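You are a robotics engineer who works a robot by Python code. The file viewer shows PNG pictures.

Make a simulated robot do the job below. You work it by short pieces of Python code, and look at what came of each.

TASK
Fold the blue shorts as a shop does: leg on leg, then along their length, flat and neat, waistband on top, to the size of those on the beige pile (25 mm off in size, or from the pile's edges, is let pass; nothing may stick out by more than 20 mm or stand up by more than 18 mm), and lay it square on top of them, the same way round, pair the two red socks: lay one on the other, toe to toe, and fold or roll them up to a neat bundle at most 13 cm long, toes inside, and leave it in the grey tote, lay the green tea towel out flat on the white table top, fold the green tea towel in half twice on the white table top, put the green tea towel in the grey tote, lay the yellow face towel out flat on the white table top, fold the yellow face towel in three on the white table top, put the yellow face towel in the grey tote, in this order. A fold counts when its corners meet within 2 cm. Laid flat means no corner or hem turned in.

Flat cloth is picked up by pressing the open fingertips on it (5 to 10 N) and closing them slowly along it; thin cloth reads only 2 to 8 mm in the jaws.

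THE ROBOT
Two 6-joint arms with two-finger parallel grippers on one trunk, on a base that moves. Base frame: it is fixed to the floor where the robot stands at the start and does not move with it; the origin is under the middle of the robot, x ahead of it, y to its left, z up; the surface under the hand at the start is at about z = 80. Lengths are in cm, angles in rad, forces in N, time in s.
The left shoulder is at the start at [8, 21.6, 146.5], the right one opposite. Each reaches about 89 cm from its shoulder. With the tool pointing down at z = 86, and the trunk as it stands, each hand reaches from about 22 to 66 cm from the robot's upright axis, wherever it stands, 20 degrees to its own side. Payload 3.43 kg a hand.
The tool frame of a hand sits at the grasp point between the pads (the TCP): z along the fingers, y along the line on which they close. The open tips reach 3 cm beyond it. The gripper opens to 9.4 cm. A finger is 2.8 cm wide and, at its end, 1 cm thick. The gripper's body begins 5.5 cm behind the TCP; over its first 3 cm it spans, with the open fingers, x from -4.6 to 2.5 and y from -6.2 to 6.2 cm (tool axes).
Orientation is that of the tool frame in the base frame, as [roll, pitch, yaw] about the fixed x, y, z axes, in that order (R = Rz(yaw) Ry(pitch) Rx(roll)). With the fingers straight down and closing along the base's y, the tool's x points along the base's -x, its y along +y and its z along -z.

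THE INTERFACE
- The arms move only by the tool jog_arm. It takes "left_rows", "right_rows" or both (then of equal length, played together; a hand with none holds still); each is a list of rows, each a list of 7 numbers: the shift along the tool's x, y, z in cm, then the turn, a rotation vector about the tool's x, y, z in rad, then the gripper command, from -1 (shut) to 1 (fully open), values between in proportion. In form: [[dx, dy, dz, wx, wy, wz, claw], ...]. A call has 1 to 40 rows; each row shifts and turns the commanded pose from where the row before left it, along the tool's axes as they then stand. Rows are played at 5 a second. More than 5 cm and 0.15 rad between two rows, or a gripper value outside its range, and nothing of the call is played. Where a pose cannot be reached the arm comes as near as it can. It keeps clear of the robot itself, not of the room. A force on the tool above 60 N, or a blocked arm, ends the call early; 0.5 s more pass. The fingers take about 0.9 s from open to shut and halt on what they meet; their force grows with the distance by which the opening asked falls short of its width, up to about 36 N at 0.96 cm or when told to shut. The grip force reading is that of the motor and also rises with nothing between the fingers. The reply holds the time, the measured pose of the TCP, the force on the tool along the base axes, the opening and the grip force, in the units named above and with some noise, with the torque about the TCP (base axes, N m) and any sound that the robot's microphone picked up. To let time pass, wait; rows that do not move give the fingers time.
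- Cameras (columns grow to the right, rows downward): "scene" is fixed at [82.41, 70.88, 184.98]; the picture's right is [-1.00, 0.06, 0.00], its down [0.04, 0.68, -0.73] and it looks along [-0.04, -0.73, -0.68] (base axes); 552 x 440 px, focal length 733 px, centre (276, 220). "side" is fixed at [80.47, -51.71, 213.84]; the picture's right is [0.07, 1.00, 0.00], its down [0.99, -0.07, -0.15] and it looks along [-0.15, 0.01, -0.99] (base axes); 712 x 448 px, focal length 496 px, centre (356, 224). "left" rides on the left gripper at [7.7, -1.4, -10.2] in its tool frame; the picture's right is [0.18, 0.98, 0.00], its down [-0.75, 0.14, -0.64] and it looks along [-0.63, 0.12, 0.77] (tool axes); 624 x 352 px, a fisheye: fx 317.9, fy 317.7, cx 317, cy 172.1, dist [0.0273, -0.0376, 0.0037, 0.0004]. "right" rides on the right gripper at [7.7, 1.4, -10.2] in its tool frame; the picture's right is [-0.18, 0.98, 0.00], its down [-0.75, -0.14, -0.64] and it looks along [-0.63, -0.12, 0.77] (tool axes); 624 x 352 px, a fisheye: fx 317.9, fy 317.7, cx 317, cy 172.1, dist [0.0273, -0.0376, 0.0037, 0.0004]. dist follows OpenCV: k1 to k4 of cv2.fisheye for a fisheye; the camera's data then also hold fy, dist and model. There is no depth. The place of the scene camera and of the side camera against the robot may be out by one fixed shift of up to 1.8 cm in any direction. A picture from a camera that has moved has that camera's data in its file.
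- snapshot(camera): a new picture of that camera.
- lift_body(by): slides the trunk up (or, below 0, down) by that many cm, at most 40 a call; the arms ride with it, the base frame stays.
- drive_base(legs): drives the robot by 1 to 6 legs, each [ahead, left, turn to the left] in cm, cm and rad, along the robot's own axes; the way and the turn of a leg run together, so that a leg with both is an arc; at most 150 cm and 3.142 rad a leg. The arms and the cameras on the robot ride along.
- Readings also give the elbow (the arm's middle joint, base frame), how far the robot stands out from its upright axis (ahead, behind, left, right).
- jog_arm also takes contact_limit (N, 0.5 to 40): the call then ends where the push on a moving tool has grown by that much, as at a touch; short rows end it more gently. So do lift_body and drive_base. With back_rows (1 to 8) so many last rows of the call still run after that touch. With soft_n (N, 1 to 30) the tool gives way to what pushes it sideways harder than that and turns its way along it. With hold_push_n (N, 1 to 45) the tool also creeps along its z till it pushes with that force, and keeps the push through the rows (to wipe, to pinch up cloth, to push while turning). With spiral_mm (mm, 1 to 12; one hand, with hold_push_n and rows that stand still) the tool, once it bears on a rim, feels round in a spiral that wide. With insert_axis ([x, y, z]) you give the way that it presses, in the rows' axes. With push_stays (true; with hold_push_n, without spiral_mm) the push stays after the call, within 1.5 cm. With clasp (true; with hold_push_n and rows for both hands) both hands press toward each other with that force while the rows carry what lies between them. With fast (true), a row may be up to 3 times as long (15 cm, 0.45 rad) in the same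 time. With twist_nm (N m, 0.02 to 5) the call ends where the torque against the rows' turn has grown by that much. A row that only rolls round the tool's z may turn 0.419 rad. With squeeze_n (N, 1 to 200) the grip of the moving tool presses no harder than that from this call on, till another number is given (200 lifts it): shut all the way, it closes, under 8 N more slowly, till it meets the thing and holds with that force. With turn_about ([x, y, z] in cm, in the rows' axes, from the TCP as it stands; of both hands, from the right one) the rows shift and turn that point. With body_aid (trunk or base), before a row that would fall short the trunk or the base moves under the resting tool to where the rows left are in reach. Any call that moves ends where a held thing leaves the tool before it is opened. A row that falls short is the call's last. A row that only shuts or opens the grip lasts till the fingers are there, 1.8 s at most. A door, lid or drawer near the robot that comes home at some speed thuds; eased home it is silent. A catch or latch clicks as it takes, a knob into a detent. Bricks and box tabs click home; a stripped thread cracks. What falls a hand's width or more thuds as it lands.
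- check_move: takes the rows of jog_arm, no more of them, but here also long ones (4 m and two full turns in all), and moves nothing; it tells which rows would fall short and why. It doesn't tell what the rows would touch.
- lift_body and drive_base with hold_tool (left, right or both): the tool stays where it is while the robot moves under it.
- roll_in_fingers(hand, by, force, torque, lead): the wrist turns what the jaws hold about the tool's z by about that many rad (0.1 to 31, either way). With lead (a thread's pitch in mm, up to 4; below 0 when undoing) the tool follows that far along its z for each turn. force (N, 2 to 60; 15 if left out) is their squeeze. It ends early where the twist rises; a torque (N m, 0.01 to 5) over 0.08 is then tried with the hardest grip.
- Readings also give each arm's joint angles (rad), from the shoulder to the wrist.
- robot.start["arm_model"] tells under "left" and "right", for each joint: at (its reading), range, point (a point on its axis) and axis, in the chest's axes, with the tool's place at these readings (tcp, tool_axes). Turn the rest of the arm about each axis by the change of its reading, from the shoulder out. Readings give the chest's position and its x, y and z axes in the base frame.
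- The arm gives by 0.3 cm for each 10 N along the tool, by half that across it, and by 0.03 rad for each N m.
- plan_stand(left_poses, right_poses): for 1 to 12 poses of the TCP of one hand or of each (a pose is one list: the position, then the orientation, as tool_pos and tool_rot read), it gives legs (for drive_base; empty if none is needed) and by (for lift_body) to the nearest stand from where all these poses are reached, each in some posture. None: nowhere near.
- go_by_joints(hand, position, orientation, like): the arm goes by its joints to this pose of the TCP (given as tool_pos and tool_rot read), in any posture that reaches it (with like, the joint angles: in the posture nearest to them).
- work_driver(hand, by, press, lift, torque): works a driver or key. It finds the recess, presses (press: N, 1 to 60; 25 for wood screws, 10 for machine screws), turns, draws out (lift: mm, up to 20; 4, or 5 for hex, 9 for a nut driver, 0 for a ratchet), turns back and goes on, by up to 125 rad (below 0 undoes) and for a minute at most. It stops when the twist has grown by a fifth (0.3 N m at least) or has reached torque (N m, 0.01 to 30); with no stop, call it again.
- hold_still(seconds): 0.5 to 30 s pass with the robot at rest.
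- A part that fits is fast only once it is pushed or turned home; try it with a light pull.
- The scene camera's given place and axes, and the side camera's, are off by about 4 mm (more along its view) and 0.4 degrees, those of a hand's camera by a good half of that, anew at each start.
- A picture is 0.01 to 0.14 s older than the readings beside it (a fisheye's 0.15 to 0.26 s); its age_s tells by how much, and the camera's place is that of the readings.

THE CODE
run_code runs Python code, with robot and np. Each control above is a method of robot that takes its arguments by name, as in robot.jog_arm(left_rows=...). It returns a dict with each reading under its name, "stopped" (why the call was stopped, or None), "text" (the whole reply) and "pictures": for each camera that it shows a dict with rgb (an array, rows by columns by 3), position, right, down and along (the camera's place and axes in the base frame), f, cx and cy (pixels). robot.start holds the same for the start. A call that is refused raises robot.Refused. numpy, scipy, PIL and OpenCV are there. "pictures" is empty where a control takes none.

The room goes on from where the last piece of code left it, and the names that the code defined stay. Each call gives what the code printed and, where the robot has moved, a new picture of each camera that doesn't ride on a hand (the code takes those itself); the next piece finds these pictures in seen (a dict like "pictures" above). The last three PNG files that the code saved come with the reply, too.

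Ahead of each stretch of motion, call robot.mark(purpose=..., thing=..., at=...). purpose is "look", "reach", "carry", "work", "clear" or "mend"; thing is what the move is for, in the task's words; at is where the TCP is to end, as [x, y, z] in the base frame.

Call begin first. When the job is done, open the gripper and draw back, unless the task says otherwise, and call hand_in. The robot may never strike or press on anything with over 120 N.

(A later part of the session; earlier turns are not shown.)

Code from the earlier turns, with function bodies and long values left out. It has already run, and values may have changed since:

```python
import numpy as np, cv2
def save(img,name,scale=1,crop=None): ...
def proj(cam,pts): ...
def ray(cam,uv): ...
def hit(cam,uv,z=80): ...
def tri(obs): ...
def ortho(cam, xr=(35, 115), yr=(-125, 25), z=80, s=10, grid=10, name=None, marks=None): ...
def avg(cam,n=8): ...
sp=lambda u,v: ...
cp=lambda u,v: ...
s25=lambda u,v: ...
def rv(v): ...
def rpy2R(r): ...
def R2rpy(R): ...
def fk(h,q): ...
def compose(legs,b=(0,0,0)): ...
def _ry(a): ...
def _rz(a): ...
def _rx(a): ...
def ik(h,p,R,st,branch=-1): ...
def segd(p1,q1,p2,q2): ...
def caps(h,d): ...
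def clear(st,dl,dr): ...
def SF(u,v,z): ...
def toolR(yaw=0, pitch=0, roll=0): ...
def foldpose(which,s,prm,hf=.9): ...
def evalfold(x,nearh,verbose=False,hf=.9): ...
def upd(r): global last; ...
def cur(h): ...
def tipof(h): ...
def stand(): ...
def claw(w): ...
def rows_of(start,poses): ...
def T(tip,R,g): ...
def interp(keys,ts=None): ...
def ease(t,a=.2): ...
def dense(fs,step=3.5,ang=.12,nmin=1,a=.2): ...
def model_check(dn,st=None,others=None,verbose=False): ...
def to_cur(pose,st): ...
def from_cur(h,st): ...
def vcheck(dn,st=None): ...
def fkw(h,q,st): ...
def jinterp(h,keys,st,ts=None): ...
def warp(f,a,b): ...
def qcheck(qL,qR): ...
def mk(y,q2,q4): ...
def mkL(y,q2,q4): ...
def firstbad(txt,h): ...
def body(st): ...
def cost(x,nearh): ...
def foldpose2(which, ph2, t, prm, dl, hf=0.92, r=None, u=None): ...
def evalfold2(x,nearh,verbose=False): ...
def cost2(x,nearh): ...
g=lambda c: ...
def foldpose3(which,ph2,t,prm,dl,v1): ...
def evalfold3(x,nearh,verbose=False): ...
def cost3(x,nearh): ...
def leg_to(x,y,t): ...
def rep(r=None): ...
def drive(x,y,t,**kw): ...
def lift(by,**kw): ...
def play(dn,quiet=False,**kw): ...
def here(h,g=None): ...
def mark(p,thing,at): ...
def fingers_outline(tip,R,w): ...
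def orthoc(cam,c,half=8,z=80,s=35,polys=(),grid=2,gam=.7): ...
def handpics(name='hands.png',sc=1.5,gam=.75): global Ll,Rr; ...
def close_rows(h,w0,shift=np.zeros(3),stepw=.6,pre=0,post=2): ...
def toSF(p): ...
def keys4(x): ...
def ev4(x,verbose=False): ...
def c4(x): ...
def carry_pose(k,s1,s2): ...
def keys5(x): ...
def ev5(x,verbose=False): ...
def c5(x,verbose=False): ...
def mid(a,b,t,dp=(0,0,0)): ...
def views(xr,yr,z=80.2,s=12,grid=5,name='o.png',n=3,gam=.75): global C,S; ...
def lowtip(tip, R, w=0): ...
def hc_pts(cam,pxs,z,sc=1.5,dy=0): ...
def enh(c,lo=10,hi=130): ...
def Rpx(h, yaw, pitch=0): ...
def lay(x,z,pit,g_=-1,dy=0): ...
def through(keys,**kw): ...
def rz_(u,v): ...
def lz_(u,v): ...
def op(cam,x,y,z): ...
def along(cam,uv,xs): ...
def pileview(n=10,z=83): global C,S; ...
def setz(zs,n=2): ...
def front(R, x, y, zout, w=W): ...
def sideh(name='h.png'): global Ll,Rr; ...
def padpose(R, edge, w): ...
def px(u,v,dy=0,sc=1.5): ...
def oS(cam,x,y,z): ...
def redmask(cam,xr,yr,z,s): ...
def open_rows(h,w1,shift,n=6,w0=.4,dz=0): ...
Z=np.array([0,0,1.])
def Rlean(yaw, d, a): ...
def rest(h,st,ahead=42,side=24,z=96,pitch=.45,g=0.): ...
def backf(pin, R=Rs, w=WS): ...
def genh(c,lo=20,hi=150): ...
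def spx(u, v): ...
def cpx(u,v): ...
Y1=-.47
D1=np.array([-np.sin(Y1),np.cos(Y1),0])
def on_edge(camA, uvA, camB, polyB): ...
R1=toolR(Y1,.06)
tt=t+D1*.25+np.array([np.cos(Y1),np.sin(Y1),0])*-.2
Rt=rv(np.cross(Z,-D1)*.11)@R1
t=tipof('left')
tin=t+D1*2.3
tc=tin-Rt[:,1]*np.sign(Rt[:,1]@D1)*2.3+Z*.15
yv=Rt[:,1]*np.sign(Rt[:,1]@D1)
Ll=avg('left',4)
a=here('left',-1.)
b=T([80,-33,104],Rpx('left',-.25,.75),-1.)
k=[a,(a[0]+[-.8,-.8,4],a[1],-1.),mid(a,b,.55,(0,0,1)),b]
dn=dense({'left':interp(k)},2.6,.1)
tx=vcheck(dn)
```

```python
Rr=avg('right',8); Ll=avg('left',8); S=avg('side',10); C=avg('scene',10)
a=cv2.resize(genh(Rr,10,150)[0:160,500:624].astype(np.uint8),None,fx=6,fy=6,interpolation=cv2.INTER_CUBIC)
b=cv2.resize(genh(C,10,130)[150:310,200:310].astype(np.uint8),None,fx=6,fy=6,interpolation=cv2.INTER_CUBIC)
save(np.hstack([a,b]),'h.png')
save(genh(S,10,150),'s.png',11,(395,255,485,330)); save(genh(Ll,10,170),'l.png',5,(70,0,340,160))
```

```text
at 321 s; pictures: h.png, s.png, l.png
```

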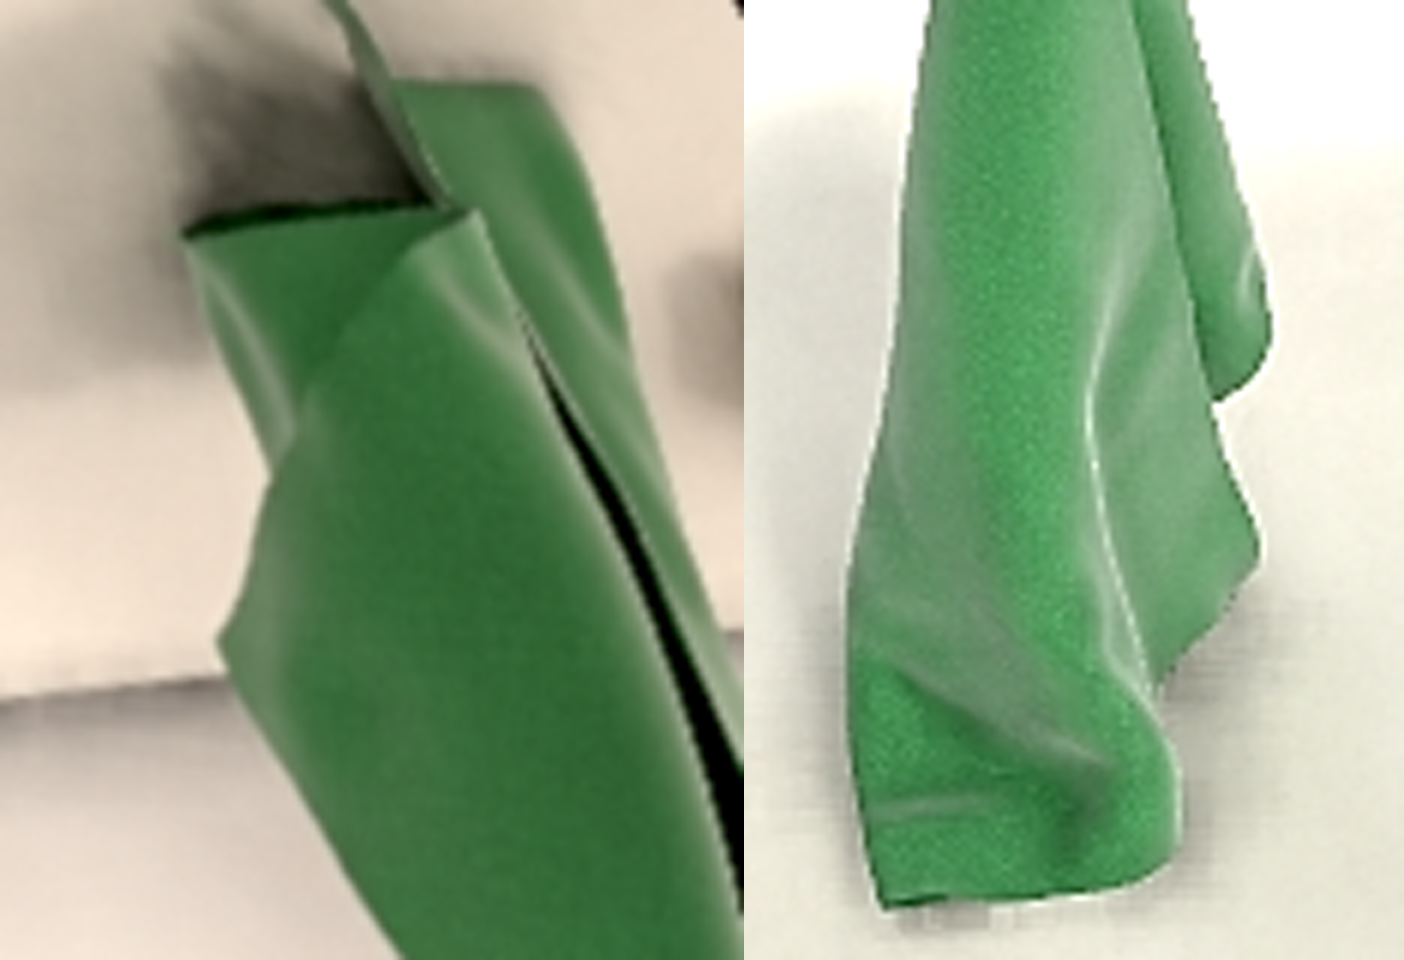

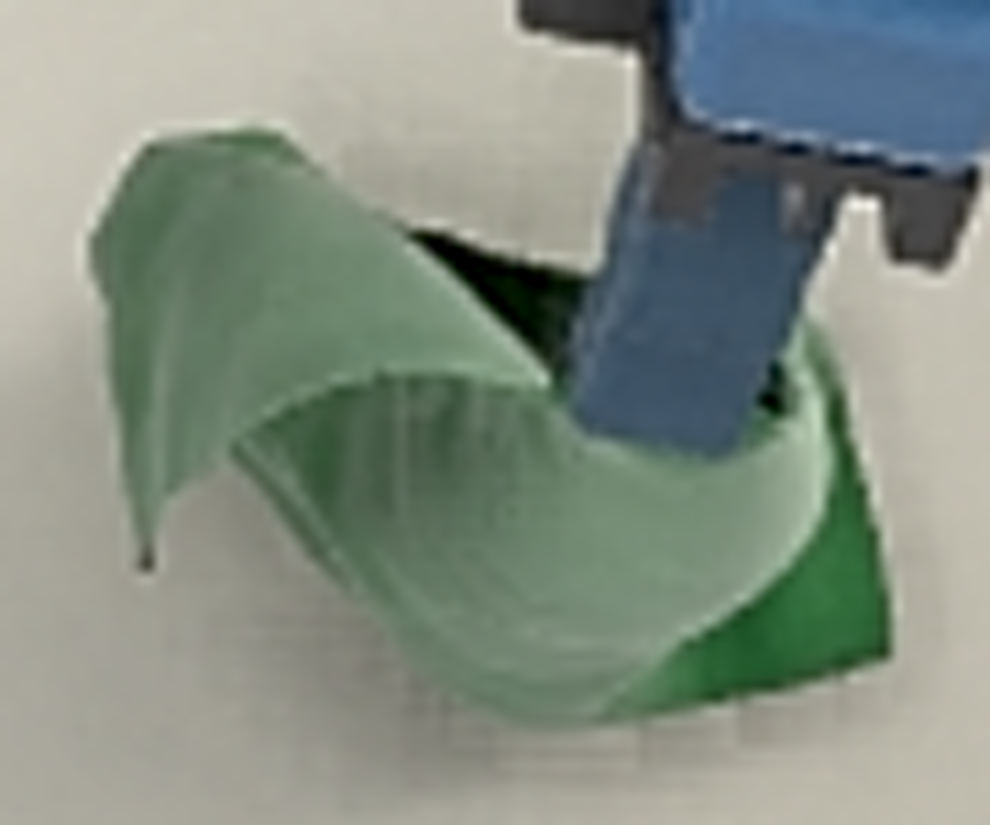

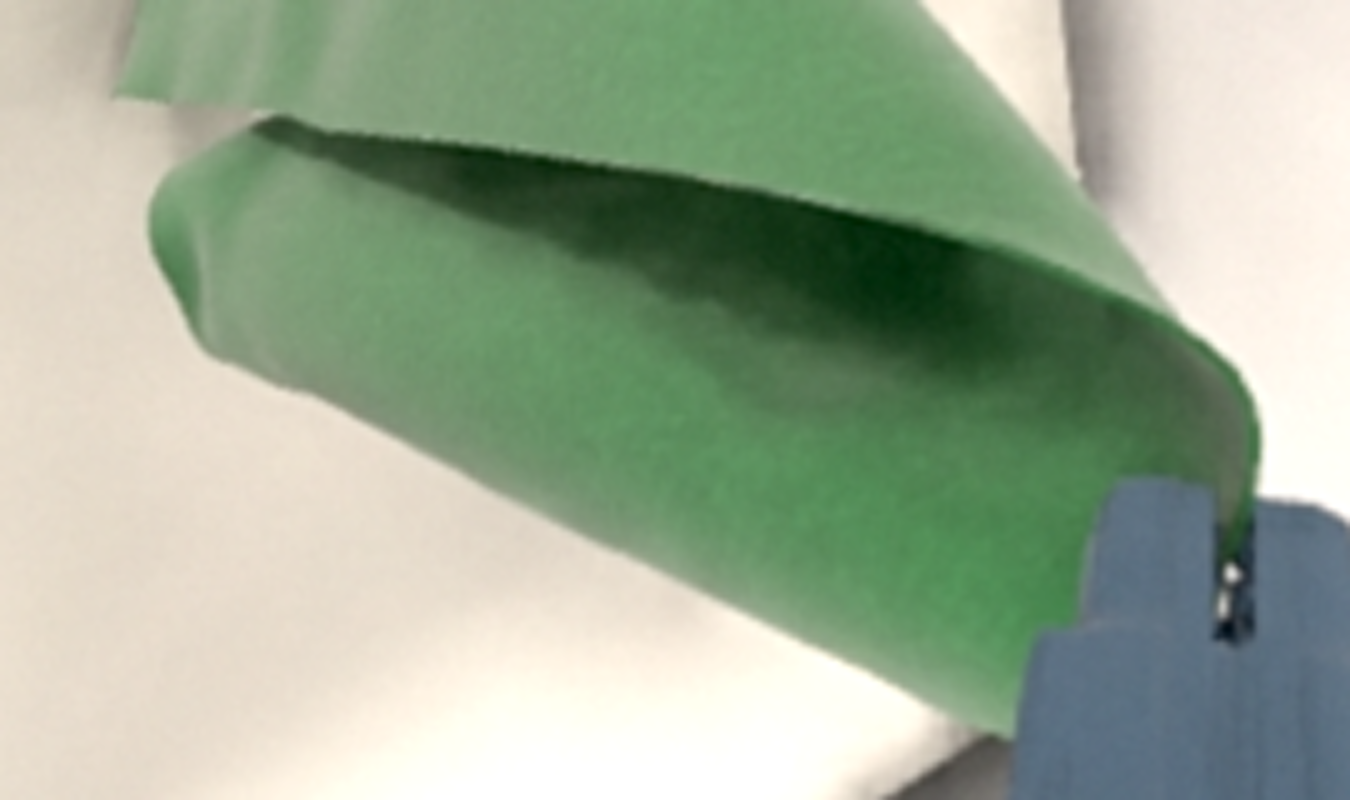

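```python
rp=lambda u,v:(500+(u+.5)/6-.5,(v+.5)/6-.5); sp=lambda u,v:(395+(u+.5)/11-.5,255+(v+.5)/11-.5)
K,e=tri([(Rr,rp(218,645)),(S,sp(147,570))]); print(K.round(2),e,'dist from grip',np.linalg.norm(K-tipof('left')))
up=[sp(147,570),sp(160,500),sp(235,435),sp(300,395),sp(400,370),sp(550,390)]; lo=[sp(147,570),sp(120,420),sp(90,250),sp(150,145),sp(270,130)]
for uv in [(250,705),(300,785),(350,870),(400,950)]: print('up',on_edge(Rr,rp(*uv),S,up))
for uv in [(243,590),(255,530),(275,465),(310,390),(410,255),(478,212)]: print('lo',on_edge(Rr,rp(*uv),S,lo))
print(tipof('left'))
```

```text
[ 82.93 -39.47  93.17] [np.float64(0.11419876756253682), np.float64(0.11419876756253175)] dist from grip 26.61007959570781
up (array([ 82.84, -39.54,  94.72]), np.float64(0.01))
up (array([ 82.28, -39.62,  96.91]), np.float64(0.01))
up (array([ 81.74, -39.7 ,  99.06]), np.float64(0.0))
up (array([ 81.22, -39.66, 100.98]), np.float64(0.01))
lo (array([ 81.59, -39.46,  92.81]), np.float64(0.01))
lo (array([ 80.31, -39.53,  92.29]), np.float64(0.0))
lo (array([ 78.69, -39.66,  91.95]), np.float64(0.01))
lo (array([ 76.57, -39.85,  91.89]), np.float64(0.0))
lo (array([ 73.6 , -38.37,  91.18]), np.float64(0.01))
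lo (array([ 73.33, -35.79,  90.09]), np.float64(0.01))
[ 80.07504988 -32.87272753 118.79190366]
at 321 s; pictures: none, as the robot has not moved
```

```python
def Rzx(z,x):
    z=np.asarray(z,float)/np.linalg.norm(z); x=np.asarray(x,float); x=x-z*(x@z); x/=np.linalg.norm(x); return np.column_stack([x,np.cross(z,x),z])
st=stand(); print(st)
for tp in ([68,-33,131],[72,-33,131]):
  for hd,pt in ((-1.7,.8),(-1.7,1.0),(-1.5,1.0)):
    q,m,d=ik('left',*T(tp,Rpx('left',hd,pt),0)[:2],st); print(tp,hd,pt,q.round(2),round(m,2))
for cam in (1,-1):
  for zz in ([-.12,1,-.15],[0,1,-.15],[.2,1,-.15],[0,1,.2]):
    for tp in ([63,-37,105.5],[63,-48,105.5]):
      q,m,d=ik('right',*T(tp,Rzx(zz,[0,0,cam]),0)[:2],st); print(cam,zz,tp,q.round(2),round(m,2))
print([ (j['range']) for j in robot.start['arm_model']['right']['joints']] if 'joints' in robot.start['arm_model']['right'] else robot.start['arm_model']['right'])
```

```text
[ 23.88  -42.7     0.043 148.98 ]
[68, -33, 131] -1.7 0.8 [ 0.07  0.56  0.    2.13  1.37 -2.35 -2.2 ] -0.34
[68, -33, 131] -1.7 1.0 [ 0.14  0.49  0.    2.09  1.49 -2.21 -2.25] -0.2
[68, -33, 131] -1.5 1.0 [ 0.17  0.42  0.    2.23  1.39 -2.13 -2.16] -0.12
[72, -33, 131] -1.7 0.8 [ 0.06  0.63  0.    1.98  1.28 -2.33 -2.31] -0.32
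[72, -33, 131] -1.7 1.0 [ 0.13  0.56  0.    1.94  1.42 -2.19 -2.34] -0.18
[72, -33, 131] -1.5 1.0 [ 0.14  0.49  0.    2.09  1.33 -2.11 -2.23] -0.1
1 [-0.12, 1, -0.15] [63, -37, 105.5] [-0.07 -0.06  0.    1.63  1.42 -1.58  1.57] 0.43
1 [-0.12, 1, -0.15] [63, -48, 105.5] [ 0.26 -0.05  0.    1.62  1.41 -1.9   1.52] 0.11
1 [0, 1, -0.15] [63, -37, 105.5] [-0.08 -0.14  0.    1.71  1.42 -1.45  1.59] 0.55
1 [0, 1, -0.15] [63, -48, 105.5] [ 0.28 -0.12  0.    1.69  1.42 -1.81  1.54] 0.2
1 [0.2, 1, -0.15] [63, -37, 105.5] [-0.12 -0.26  0.    1.82  1.42 -1.22  1.61] 0.75
1 [0.2, 1, -0.15] [63, -48, 105.5] [ 0.31 -0.24  0.    1.8   1.42 -1.63  1.55] 0.37
1 [0, 1, 0.2] [63, -37, 105.5] [-0.08 -0.08  0.    1.4   1.79 -1.5   1.29] 0.51
1 [0, 1, 0.2] [63, -48, 105.5] [ 0.28 -0.07  0.    1.38  1.71 -1.84  1.35] 0.16
-1 [-0.12, 1, -0.15] [63, -37, 105.5] [-0.07 -0.06  0.    1.63  1.42 -1.58 -1.57] 0.43
-1 [-0.12, 1, -0.15] [63, -48, 105.5] [ 0.26 -0.05  0.    1.62  1.41 -1.9  -1.62] 0.11
-1 [0, 1, -0.15] [63, -37, 105.5] [-0.08 -0.14  0.    1.71  1.42 -1.45 -1.55] 0.55
-1 [0, 1, -0.15] [63, -48, 105.5] [ 0.28 -0.12  0.    1.69  1.42 -1.81 -1.6 ] 0.2
-1 [0.2, 1, -0.15] [63, -37, 105.5] [-0.12 -0.26  0.    1.82  1.42 -1.22 -1.53] 0.75
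-1 [0.2, 1, -0.15] [63, -48, 105.5] [ 0.31 -0.24  0.    1.8   1.42 -1.63 -1.59] 0.37
-1 [0, 1, 0.2] [63, -37, 105.5] [-0.08 -0.08  0.    1.4   1.79 -1.5  -1.85] 0.51
-1 [0, 1, 0.2] [63, -48, 105.5] [ 0.28 -0.07  0.    1.38  1.71 -1.84 -1.79] 0.16
{'at': [0.49742, 0.19635, 0.0, 1.8106, -0.0007, -2.00661, -0.49794], 'range': [[-1.8675, 1.8675], [-1.15192, 2.16421], [0.0, 0.0], [0.03491, 2.56563], [-2.86234, 2.86234], [-2.00713, 2.00713], [-3.00197, 3.00197]], 'point': [[7.97, -21.55, 10.21], [7.97, -21.55, 0.02], [9.83, -22.57, -10.64], [17.38, -26.66, -34.8], [26.85, -31.8, -33.86], [44.05, -41.14, -24.73], [44.05, -41.14, -31.73]], 'axis': [[0.0002, -0.0001, -1.0], [-0.4771, -0.8788, 0.0], [0.0, 0.0, 0.0], [-0.4771, -0.8788, 0.0], [0.7964, -0.4324, 0.4228], [-0.4774, -0.8787, 0.0006], [0.0003, -0.0008, -1.0]], 'slides': [False, False, False, False, False, False, False], 'tcp': [44.05, -41.16, -45.23], 'tool_axes': [[-1.0, -0.0002, -0.0003], [-0.0002, 1.0, -0.0008], [0.0003, -0.0008, -1.0]]}
at 321 s; pictures: none, as the robot has not moved
```

```python
for tp in ([68,-33,130],[68,-28,130],[66,-24,130],[72,-28,130]):
  print(tp,[(hd,pt,round(ik('left',*T(tp,Rpx('left',hd,pt),0)[:2],st)[1],2)) for hd,pt in ((-1.6,1.2),(-1.6,1.4),(-1.45,1.1),(-1.45,1.3),(-1.3,1.1))])
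for tp in ([64,-33,105],[64,-42,105],[61,-29,105],[61,-38,105]):
  print(tp,[(zz,round(ik('right',*T(tp,Rzx(zz,[0,0,-1]),0)[:2],st)[1],2)) for zz in ([-.35,1,-.1],[-.2,1,-.1],[-.2,1,.3])])
```

```text
[68, -33, 130] [(-1.6, 1.2, np.float64(-0.02)), (-1.6, 1.4, np.float64(0.09)), (-1.45, 1.1, np.float64(-0.02)), (-1.45, 1.3, np.float64(0.12)), (-1.3, 1.1, np.float64(0.04))]
[68, -28, 130] [(-1.6, 1.2, np.float64(-0.1)), (-1.6, 1.4, np.float64(0.0)), (-1.45, 1.1, np.float64(-0.09)), (-1.45, 1.3, np.float64(0.04)), (-1.3, 1.1, np.float64(-0.02))]
[66, -24, 130] [(-1.6, 1.2, np.float64(-0.17)), (-1.6, 1.4, np.float64(-0.08)), (-1.45, 1.1, np.float64(-0.16)), (-1.45, 1.3, np.float64(-0.04)), (-1.3, 1.1, np.float64(-0.09))]
[72, -28, 130] [(-1.6, 1.2, np.float64(-0.08)), (-1.6, 1.4, np.float64(0.02)), (-1.45, 1.1, np.float64(-0.06)), (-1.45, 1.3, np.float64(0.06)), (-1.3, 1.1, np.float64(0.01))]
[64, -33, 105] [([-0.35, 1, -0.1], np.float64(0.33)), ([-0.2, 1, -0.1], np.float64(0.46)), ([-0.2, 1, 0.3], np.float64(0.37))]
[64, -42, 105] [([-0.35, 1, -0.1], np.float64(0.11)), ([-0.2, 1, -0.1], np.float64(0.22)), ([-0.2, 1, 0.3], np.float64(0.15))]
[61, -29, 105] [([-0.35, 1, -0.1], np.float64(0.45)), ([-0.2, 1, -0.1], np.float64(0.59)), ([-0.2, 1, 0.3], np.float64(0.49))]
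[61, -38, 105] [([-0.35, 1, -0.1], np.float64(0.21)), ([-0.2, 1, -0.1], np.float64(0.33)), ([-0.2, 1, 0.3], np.float64(0.26))]
at 321 s; pictures: none, as the robot has not moved
```

```python
a=here('left',-1.); b=T([68,-34,130],Rpx('left',-1.45,1.3),-1.)
kL=[a,T([76,-33.5,127],Rpx('left',-.55,1.0),-1.),b]
aR=here('right'); bR=T([64,-53,104],Rzx([.15,1,-.1],[0,0,-1]),claw(5))
dn=dense({'left':interp(kL),'right':jinterp('right',[aR,bR],stand())},2.2,.09); print(len(dn['left']),model_check(dn)); tx=vcheck(dn); print(tx[:400])
if 'short' not in tx:
    mark('reach','green tea towel',[63,-40,104.5]); play(dn)
    handpics(); S=avg('side',3); C=avg('scene',3); save(g(C),'c.png',2.4)
```

```text
28 ((np.float64(0.09), 'left', 10, array([-0.07,  0.16,  0.  ,  2.47,  0.53, -1.68, -1.85]), np.float64(-38.7)), (np.float64(7.0), 'Rfa-col', 0))
every row is in reach
t 327.1 stopped: None | stand [ 23.91 -42.7    0.04 148.99]
  left tip [ 68.03 -33.95 130.04] F [4.2, -1.3, -3.7] w 0.2 ff 35.3 q [ 0.22  0.24  0.    2.2   1.5  -1.87 -2.31]
  right tip [ 64.01 -53.02 104.02] F [0.6, 1.2, -0.9] w 4.86 ff 0.0 q [ 0.46 -0.13  0.    1.62  1.45 -1.82 -1.68]
  >> left joints allow a turn about the tool's z of [0.698, -5.236]
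  >> right joints allow a turn about the tool's z of [4.538, -1.222]
  err {'left': array([0.03, 0.05, 0.05]), 'right': array([ 0.  , -0.02,  0.01])}
at 327 s; pictures: scene, side, hands.png, c.png
```

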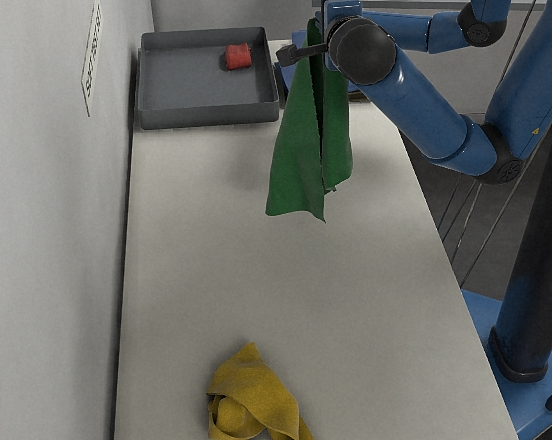

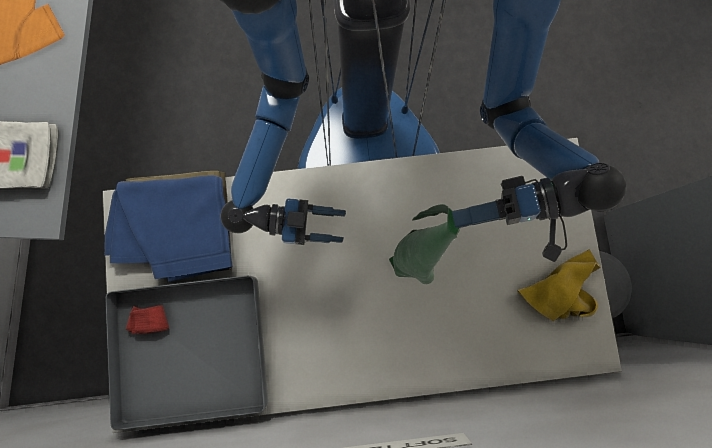

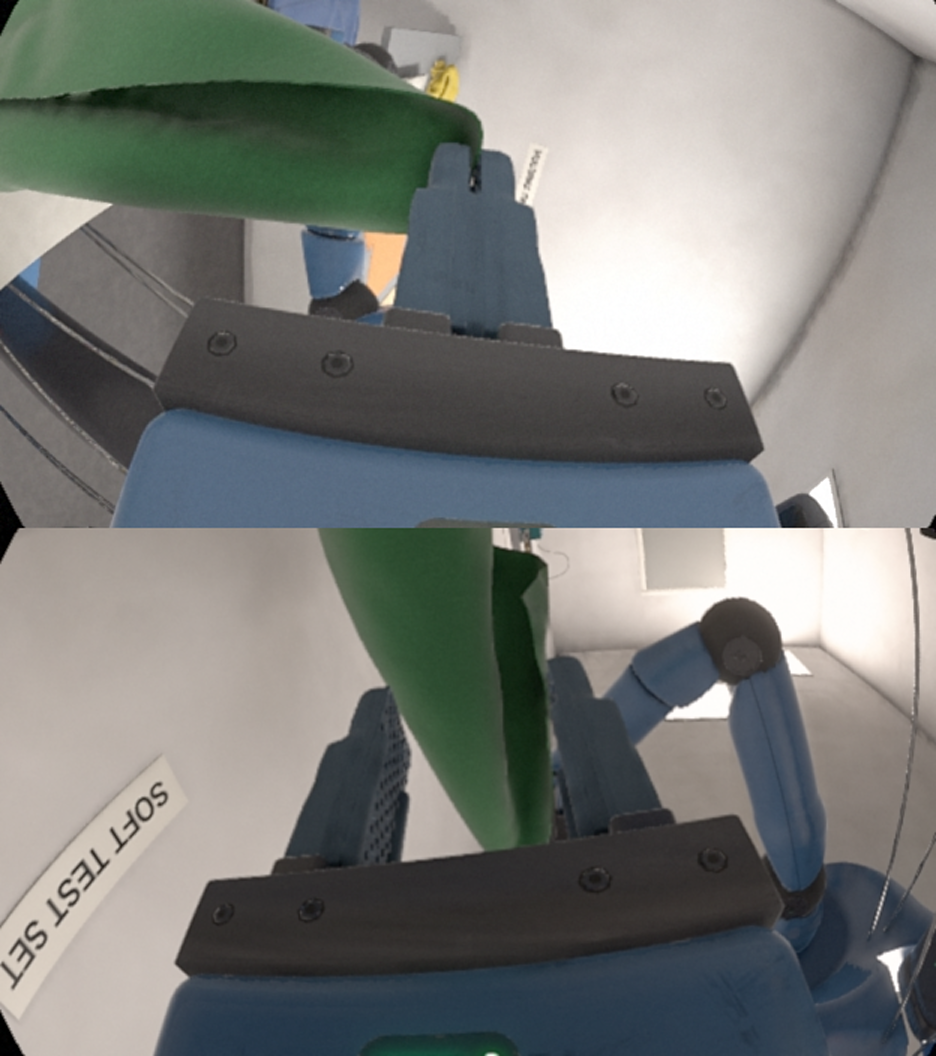

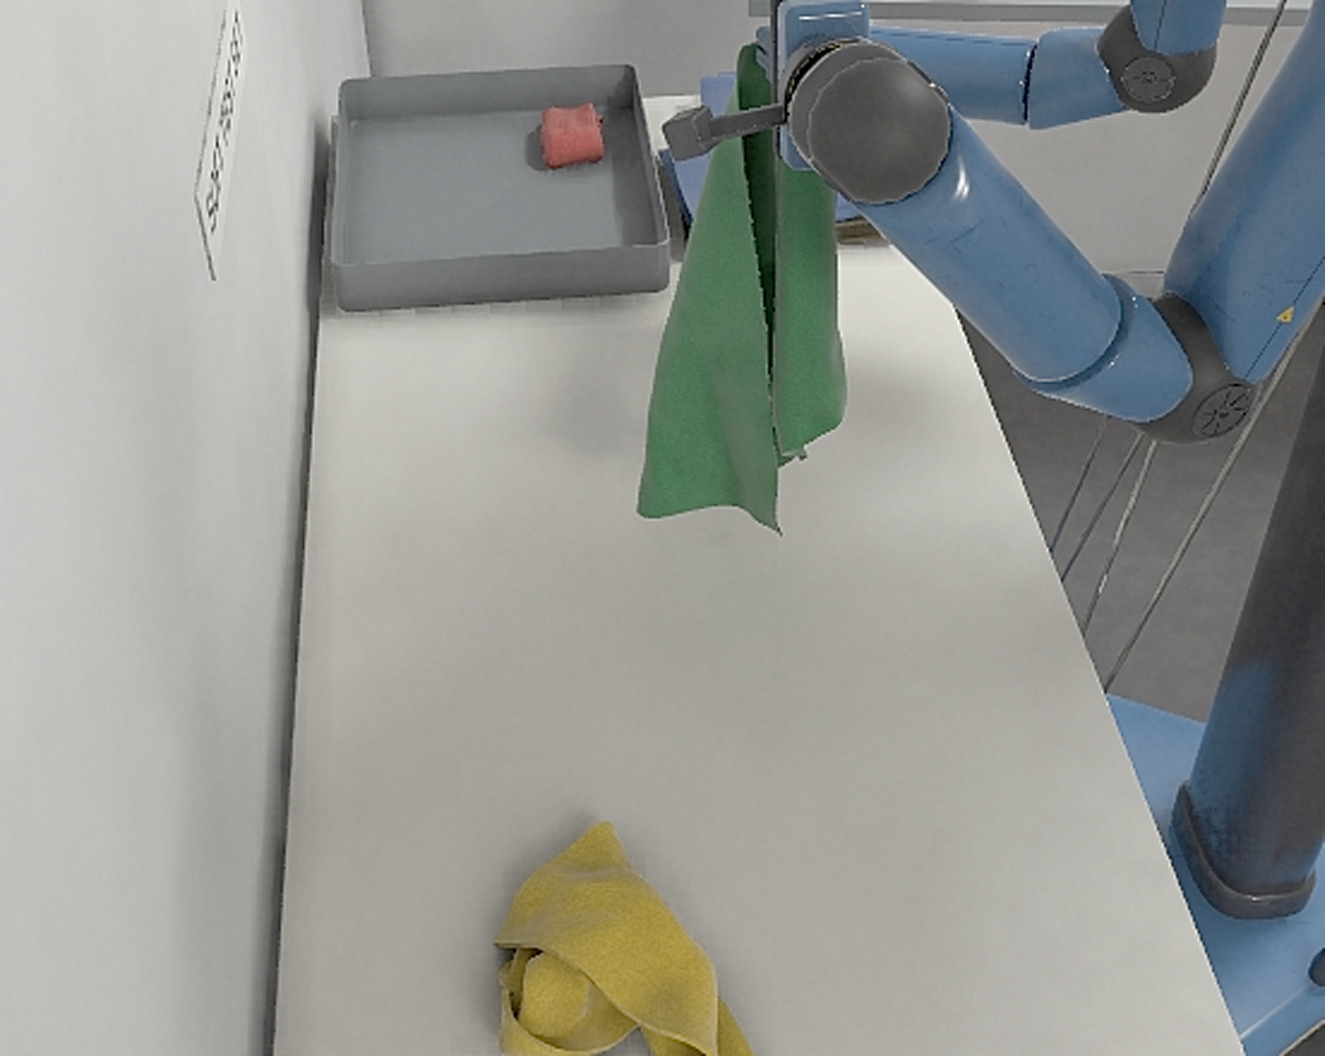

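```python
Rr=avg('right',8); S=avg('side',10)
save(genh(S,10,150),'s.png',12,(380,190,470,290)); save(genh(Rr,5,130),'h.png',7,(280,0,420,130))
```

```text
at 327 s; pictures: s.png, h.png
```

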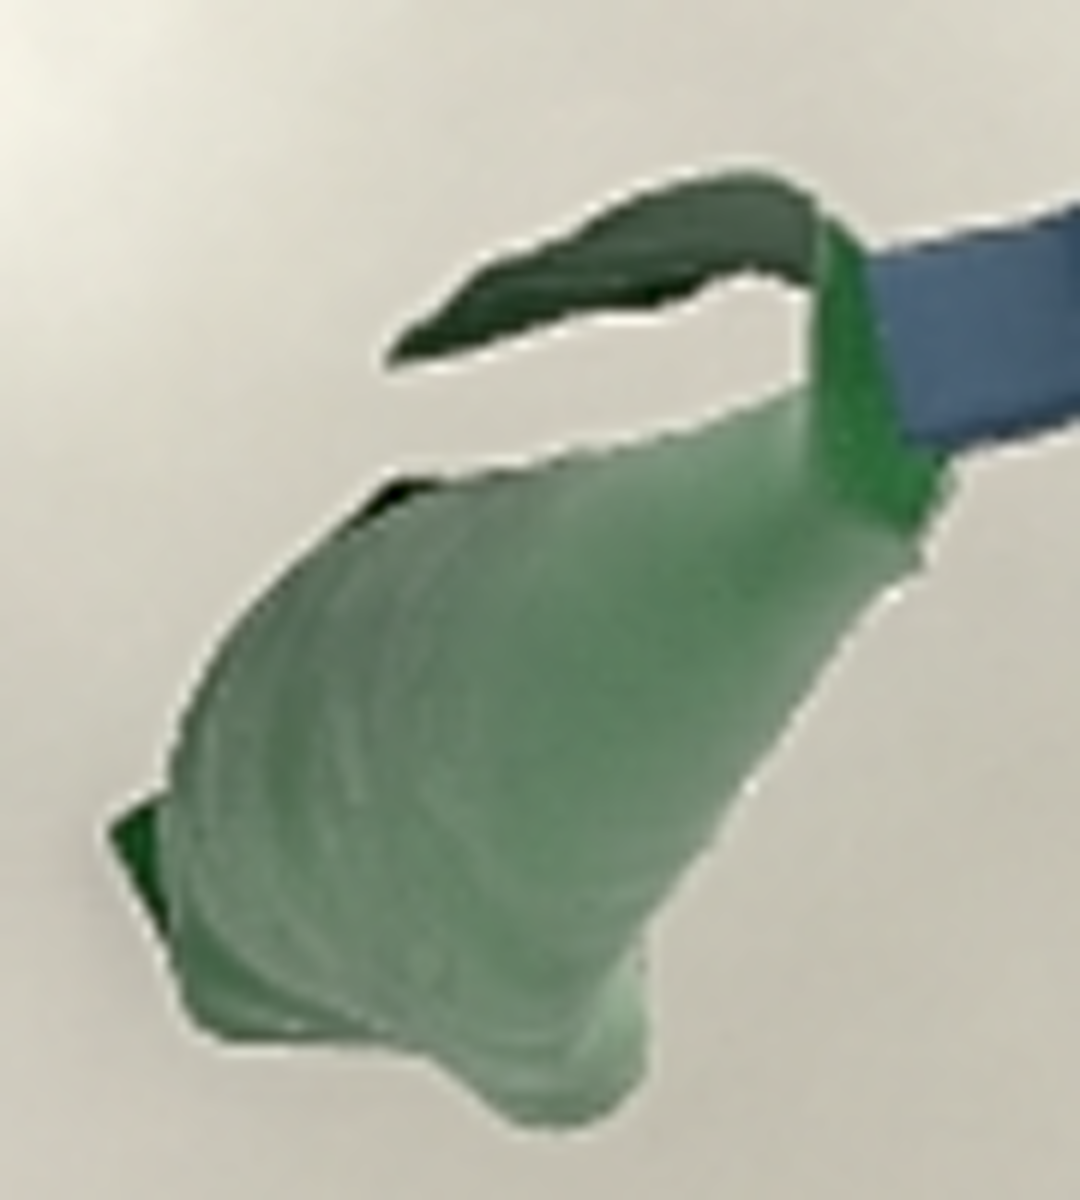

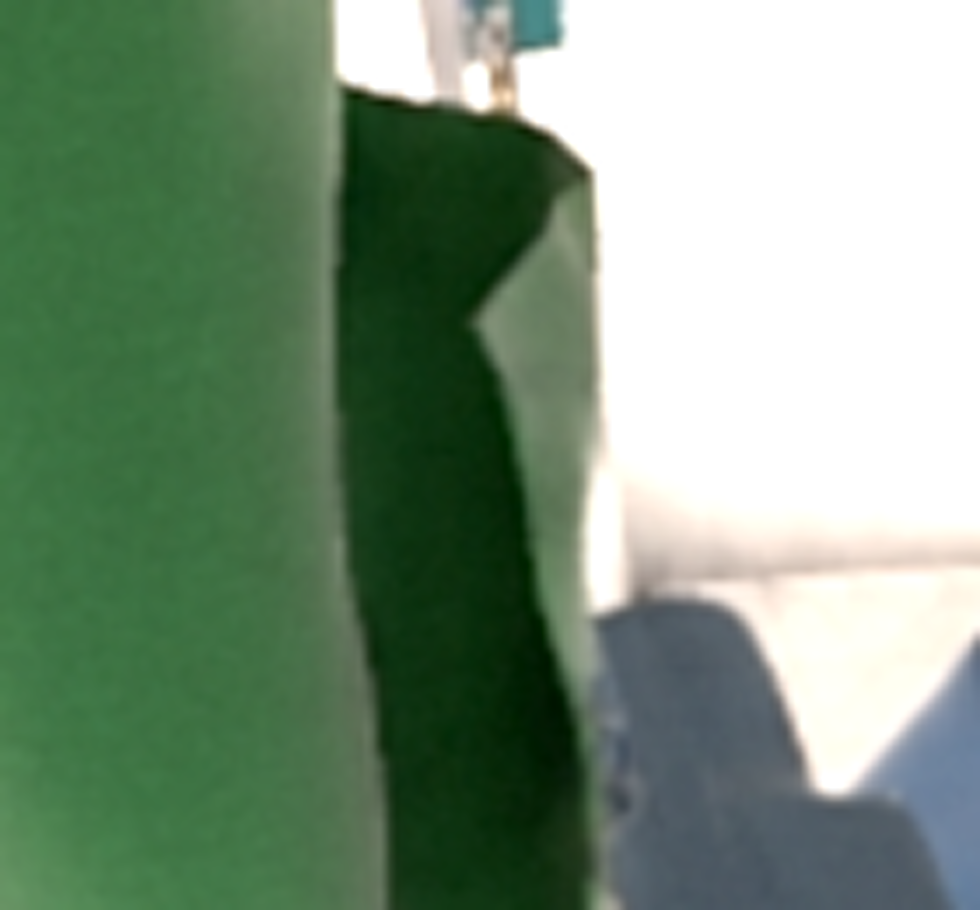

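```python
rp=lambda u,v:(280+(u+.5)/7-.5,(v+.5)/7-.5); sp=lambda u,v:(380+(u+.5)/12-.5,190+(v+.5)/12-.5)
K,e=tri([(Rr,rp(470,325)),(S,sp(383,368))]); print(K.round(2),e,'dist from grip',np.linalg.norm(K-tipof('left')))
up=[sp(383,368),sp(480,270),sp(600,215),sp(740,170)]; lo=[sp(383,368),sp(560,320),sp(660,305),sp(750,270)]
for nm,pl in (('A',up),('B',lo)):
  for uv in [(500,400),(520,480),(540,600),(575,700)]: print(nm,'up',on_edge(Rr,rp(*uv),S,pl))
  for uv in [(510,275),(545,225),(560,195),(590,172)]: print(nm,'lo',on_edge(Rr,rp(*uv),S,pl))
for uv in [(400,480),(500,475),(600,450),(250,600),(170,780)]: print(uv,[hit(S,sp(*uv),z).round(1) for z in (95,104.5)])
for uv in [(340,90),(340,400),(380,750)]: print(uv,on_edge(Rr,rp(*uv),S,[sp(170,800),sp(250,600),sp(400,490),sp(600,450),sp(800,385)]))
```

```text
[ 63.75 -38.09 103.95] [np.float64(0.06894460172834795), np.float64(0.06894460172832285)] dist from grip 26.761918822491282
A up (array([ 63.61, -37.95, 105.02]), np.float64(0.01))
A up (array([ 63.51, -37.77, 106.2 ]), np.float64(0.0))
A up (array([ 63.48, -37.65, 107.97]), np.float64(0.01))
A up (array([ 63.22, -37.27, 109.65]), np.float64(0.01))
A lo (array([ 63.25, -37.62, 103.43]), np.float64(0.0))
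A lo (array([ 62.76, -37.08, 102.92]), np.float64(0.0))
A lo (array([ 62.52, -36.83, 102.58]), np.float64(0.0))
A lo (array([ 62.11, -36.36, 102.39]), np.float64(0.01))
B up (array([ 63.68, -37.27, 105.19]), np.float64(0.0))
B up (array([ 63.67, -36.29, 106.64]), np.float64(0.0))
B up (array([ 63.75, -35.12, 108.87]), np.float64(0.0))
B up (array([ 63.65, -32.83, 111.46]), np.float64(0.0))
B lo (array([ 63.35, -36.66, 103.62]), np.float64(0.0))
B lo (array([ 62.94, -34.77, 103.32]), np.float64(0.0))
B lo (array([ 62.77, -33.28, 103.16]), np.float64(0.0))
B lo (array([ 62.38, -31.59, 103.13]), np.float64(0.0))
(400, 480) [array([ 64.6, -36.8,  95. ]), array([ 65.9, -38. , 104.5])]
(500, 475) [array([ 64.7, -34.8,  95. ]), array([ 65.9, -36.2, 104.5])]
(600, 450) [array([ 64.3, -32.7,  95. ]), array([ 65.6, -34.3, 104.5])]
(250, 600) [array([ 66.8, -40. ,  95. ]), array([ 67.9, -41. , 104.5])]
(170, 780) [array([ 70.4, -41.9,  95. ]), array([ 71.2, -42.7, 104.5])]
(340, 90) (array([ 65.34, -35.6 , 100.91]), np.float64(0.0))
(340, 400) (array([ 65.95, -36.52, 105.11]), np.float64(0.0))
(380, 750) (array([ 66.47, -35.41, 110.94]), np.float64(0.0))
at 327 s; pictures: none, as the robot has not moved
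```

```python
RK=Rzx([-.1,1,-.03],[0,0,-1])
k=[here('right'),T([63.9,-44,104.7],RK,claw(2.8)),T([63.65,-39.3,104.8],RK,claw(2.7))]
dn=dense({'right':interp(k)},1.8,.08); print(model_check(dn)); mark('reach','green tea towel',[63.3,-38.3,104.9]); play(dn)
Rr=avg('right',4); S=avg('side',6)
save(genh(S,10,150),'s.png',9,(350,190,470,290)); save(genh(Rr,5,130),'h.png',5,(220,0,420,180))
```

```text
((np.float64(0.18), 'right', 0, array([ 0.44, -0.13,  0.  ,  1.62,  1.45, -1.82, -1.68]), np.float64(-15.9)), (np.float64(9.0), 'Rfa-col', 0))
t 329.7 stopped: None | stand [ 23.88 -42.7    0.04 148.99]
  left tip [ 68.01 -33.95 130.05] F [4.1, -1.1, -3.7] w 0.2 ff 35.5 q [ 0.22  0.24  0.    2.2   1.5  -1.87 -2.31]
  right tip [ 63.67 -39.3  104.87] F [-0.1, 1.4, -2.5] w 2.64 ff 0.0 q [ 0.   -0.04  0.    1.51  1.54 -1.63 -1.68]
  >> right joints allow a turn about the tool's z of [4.538, -1.222]
  err {'right': array([0.01, 0.  , 0.07])}
at 330 s; pictures: scene, side, s.png, h.png
```

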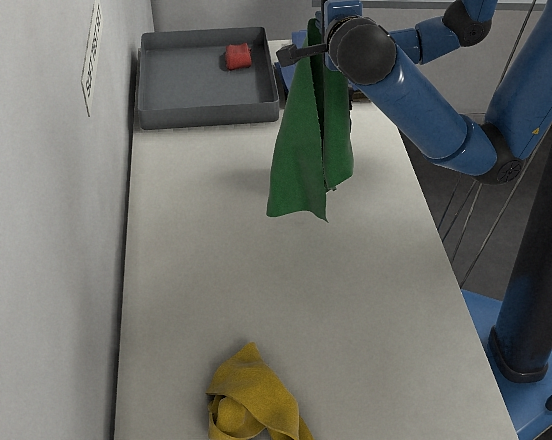

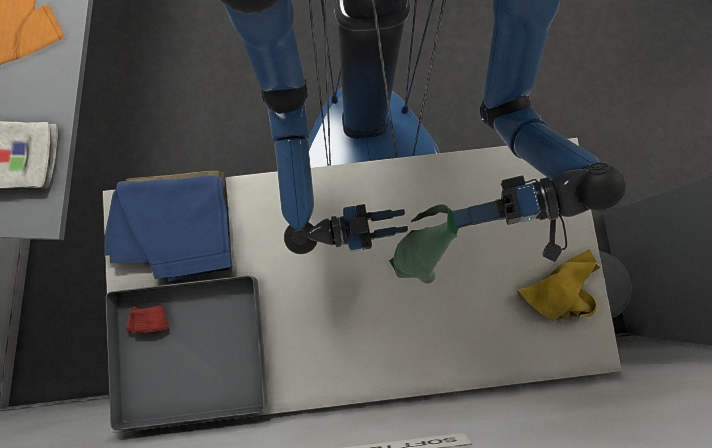

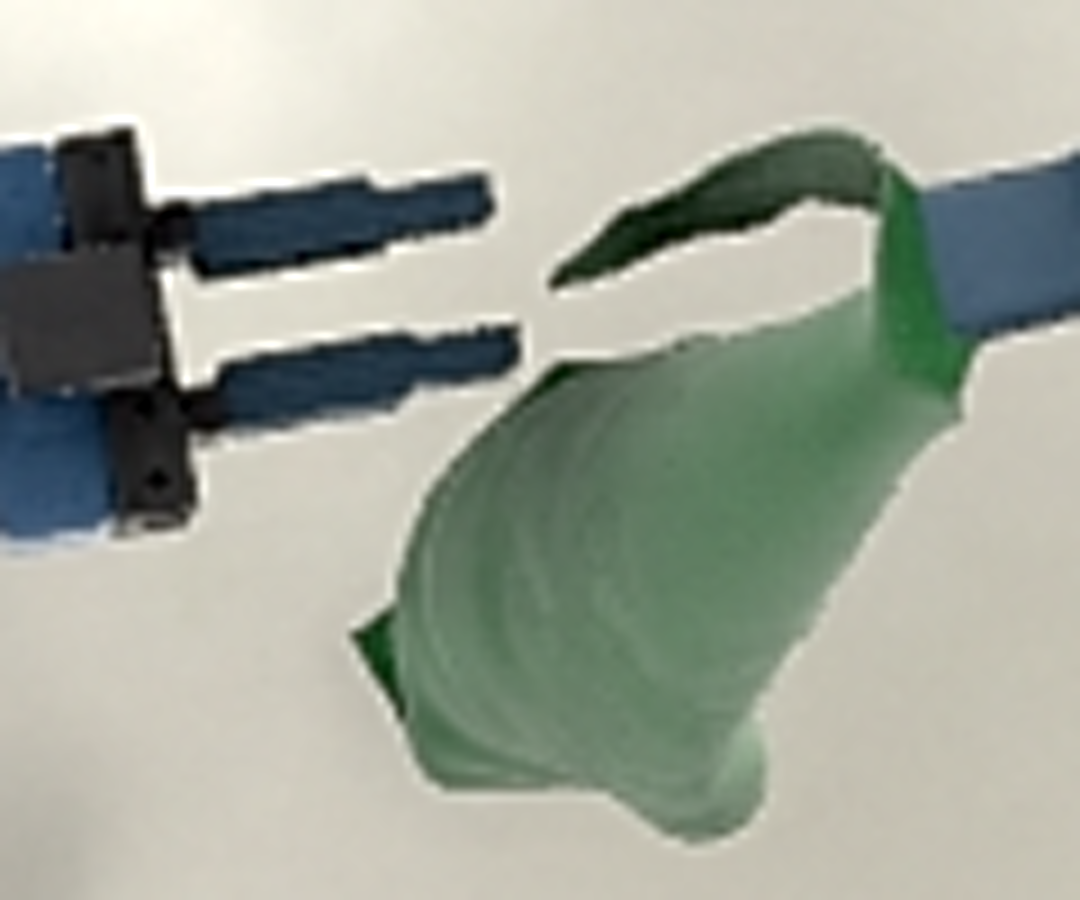

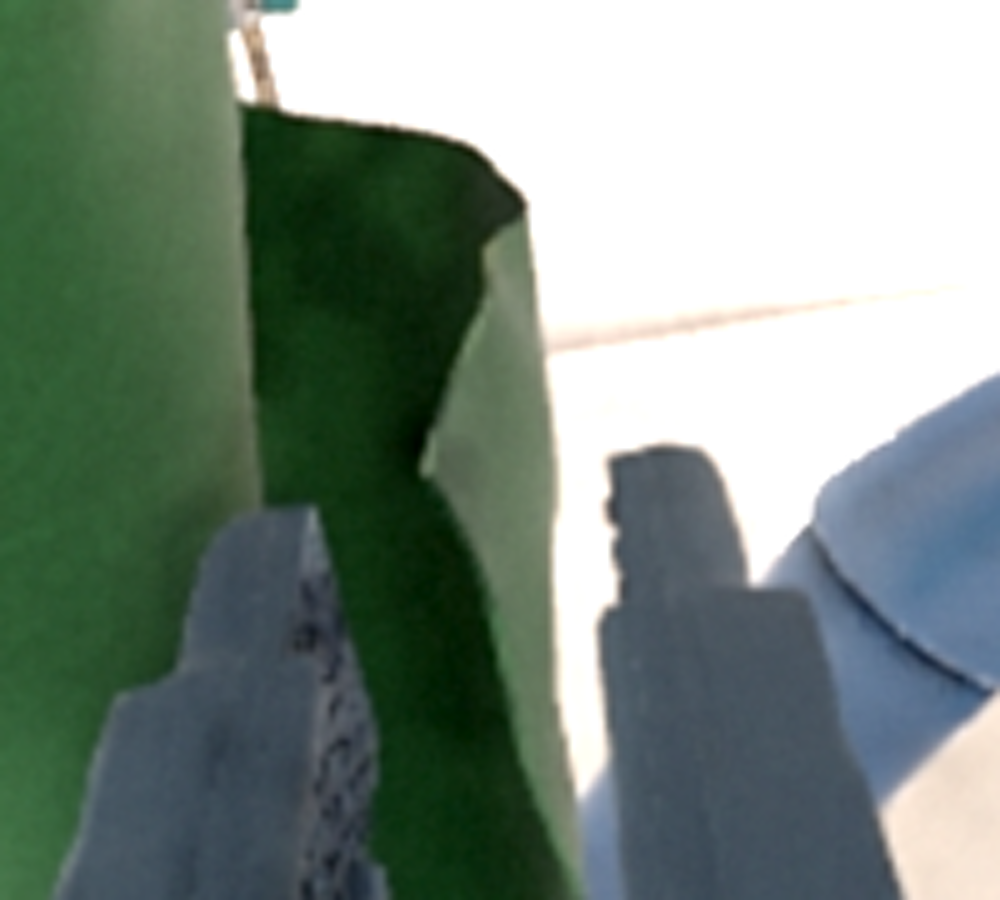

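```python
tK=np.array([63.0,-35.4,104.8])
rows=[T([63.6,-38.4,104.8],RK,claw(2.7)),T([63.4,-37.2,104.8],RK,claw(2.7)),T([63.15,-36.1,104.8],RK,claw(2.7)),T(tK,RK,claw(2.7)),T(tK,RK,-1.),T(tK,RK,-1.)]
play({'right':rows})
Rr=avg('right',4); S=avg('side',6)
save(genh(S,10,150),'s.png',9,(350,190,470,290)); save(genh(Rr,5,130),'h.png',5,(220,0,420,180))
```

```text
t 331.7 stopped: None | stand [ 23.89 -42.7    0.04 148.99]
  left tip [ 68.01 -33.94 130.04] F [3.9, -1.2, -3.5] w 0.2 ff 35.4 q [ 0.22  0.24  0.    2.2   1.5  -1.87 -2.31]
  right tip [ 62.98 -35.43 104.79] F [0.2, 0.8, -2.2] w 0.55 ff 35.9 q [-0.12 -0.05  0.    1.52  1.55 -1.51 -1.68]
  >> left_mean force [4.0, -1.13, -3.64]
  >> right_mean force [0.01, 0.97, -2.35]
  >> right joints allow a turn about the tool's z of [4.538, -1.222]
  err {'right': array([-0.02, -0.03, -0.01])}
at 332 s; pictures: scene, side, s.png, h.png
```

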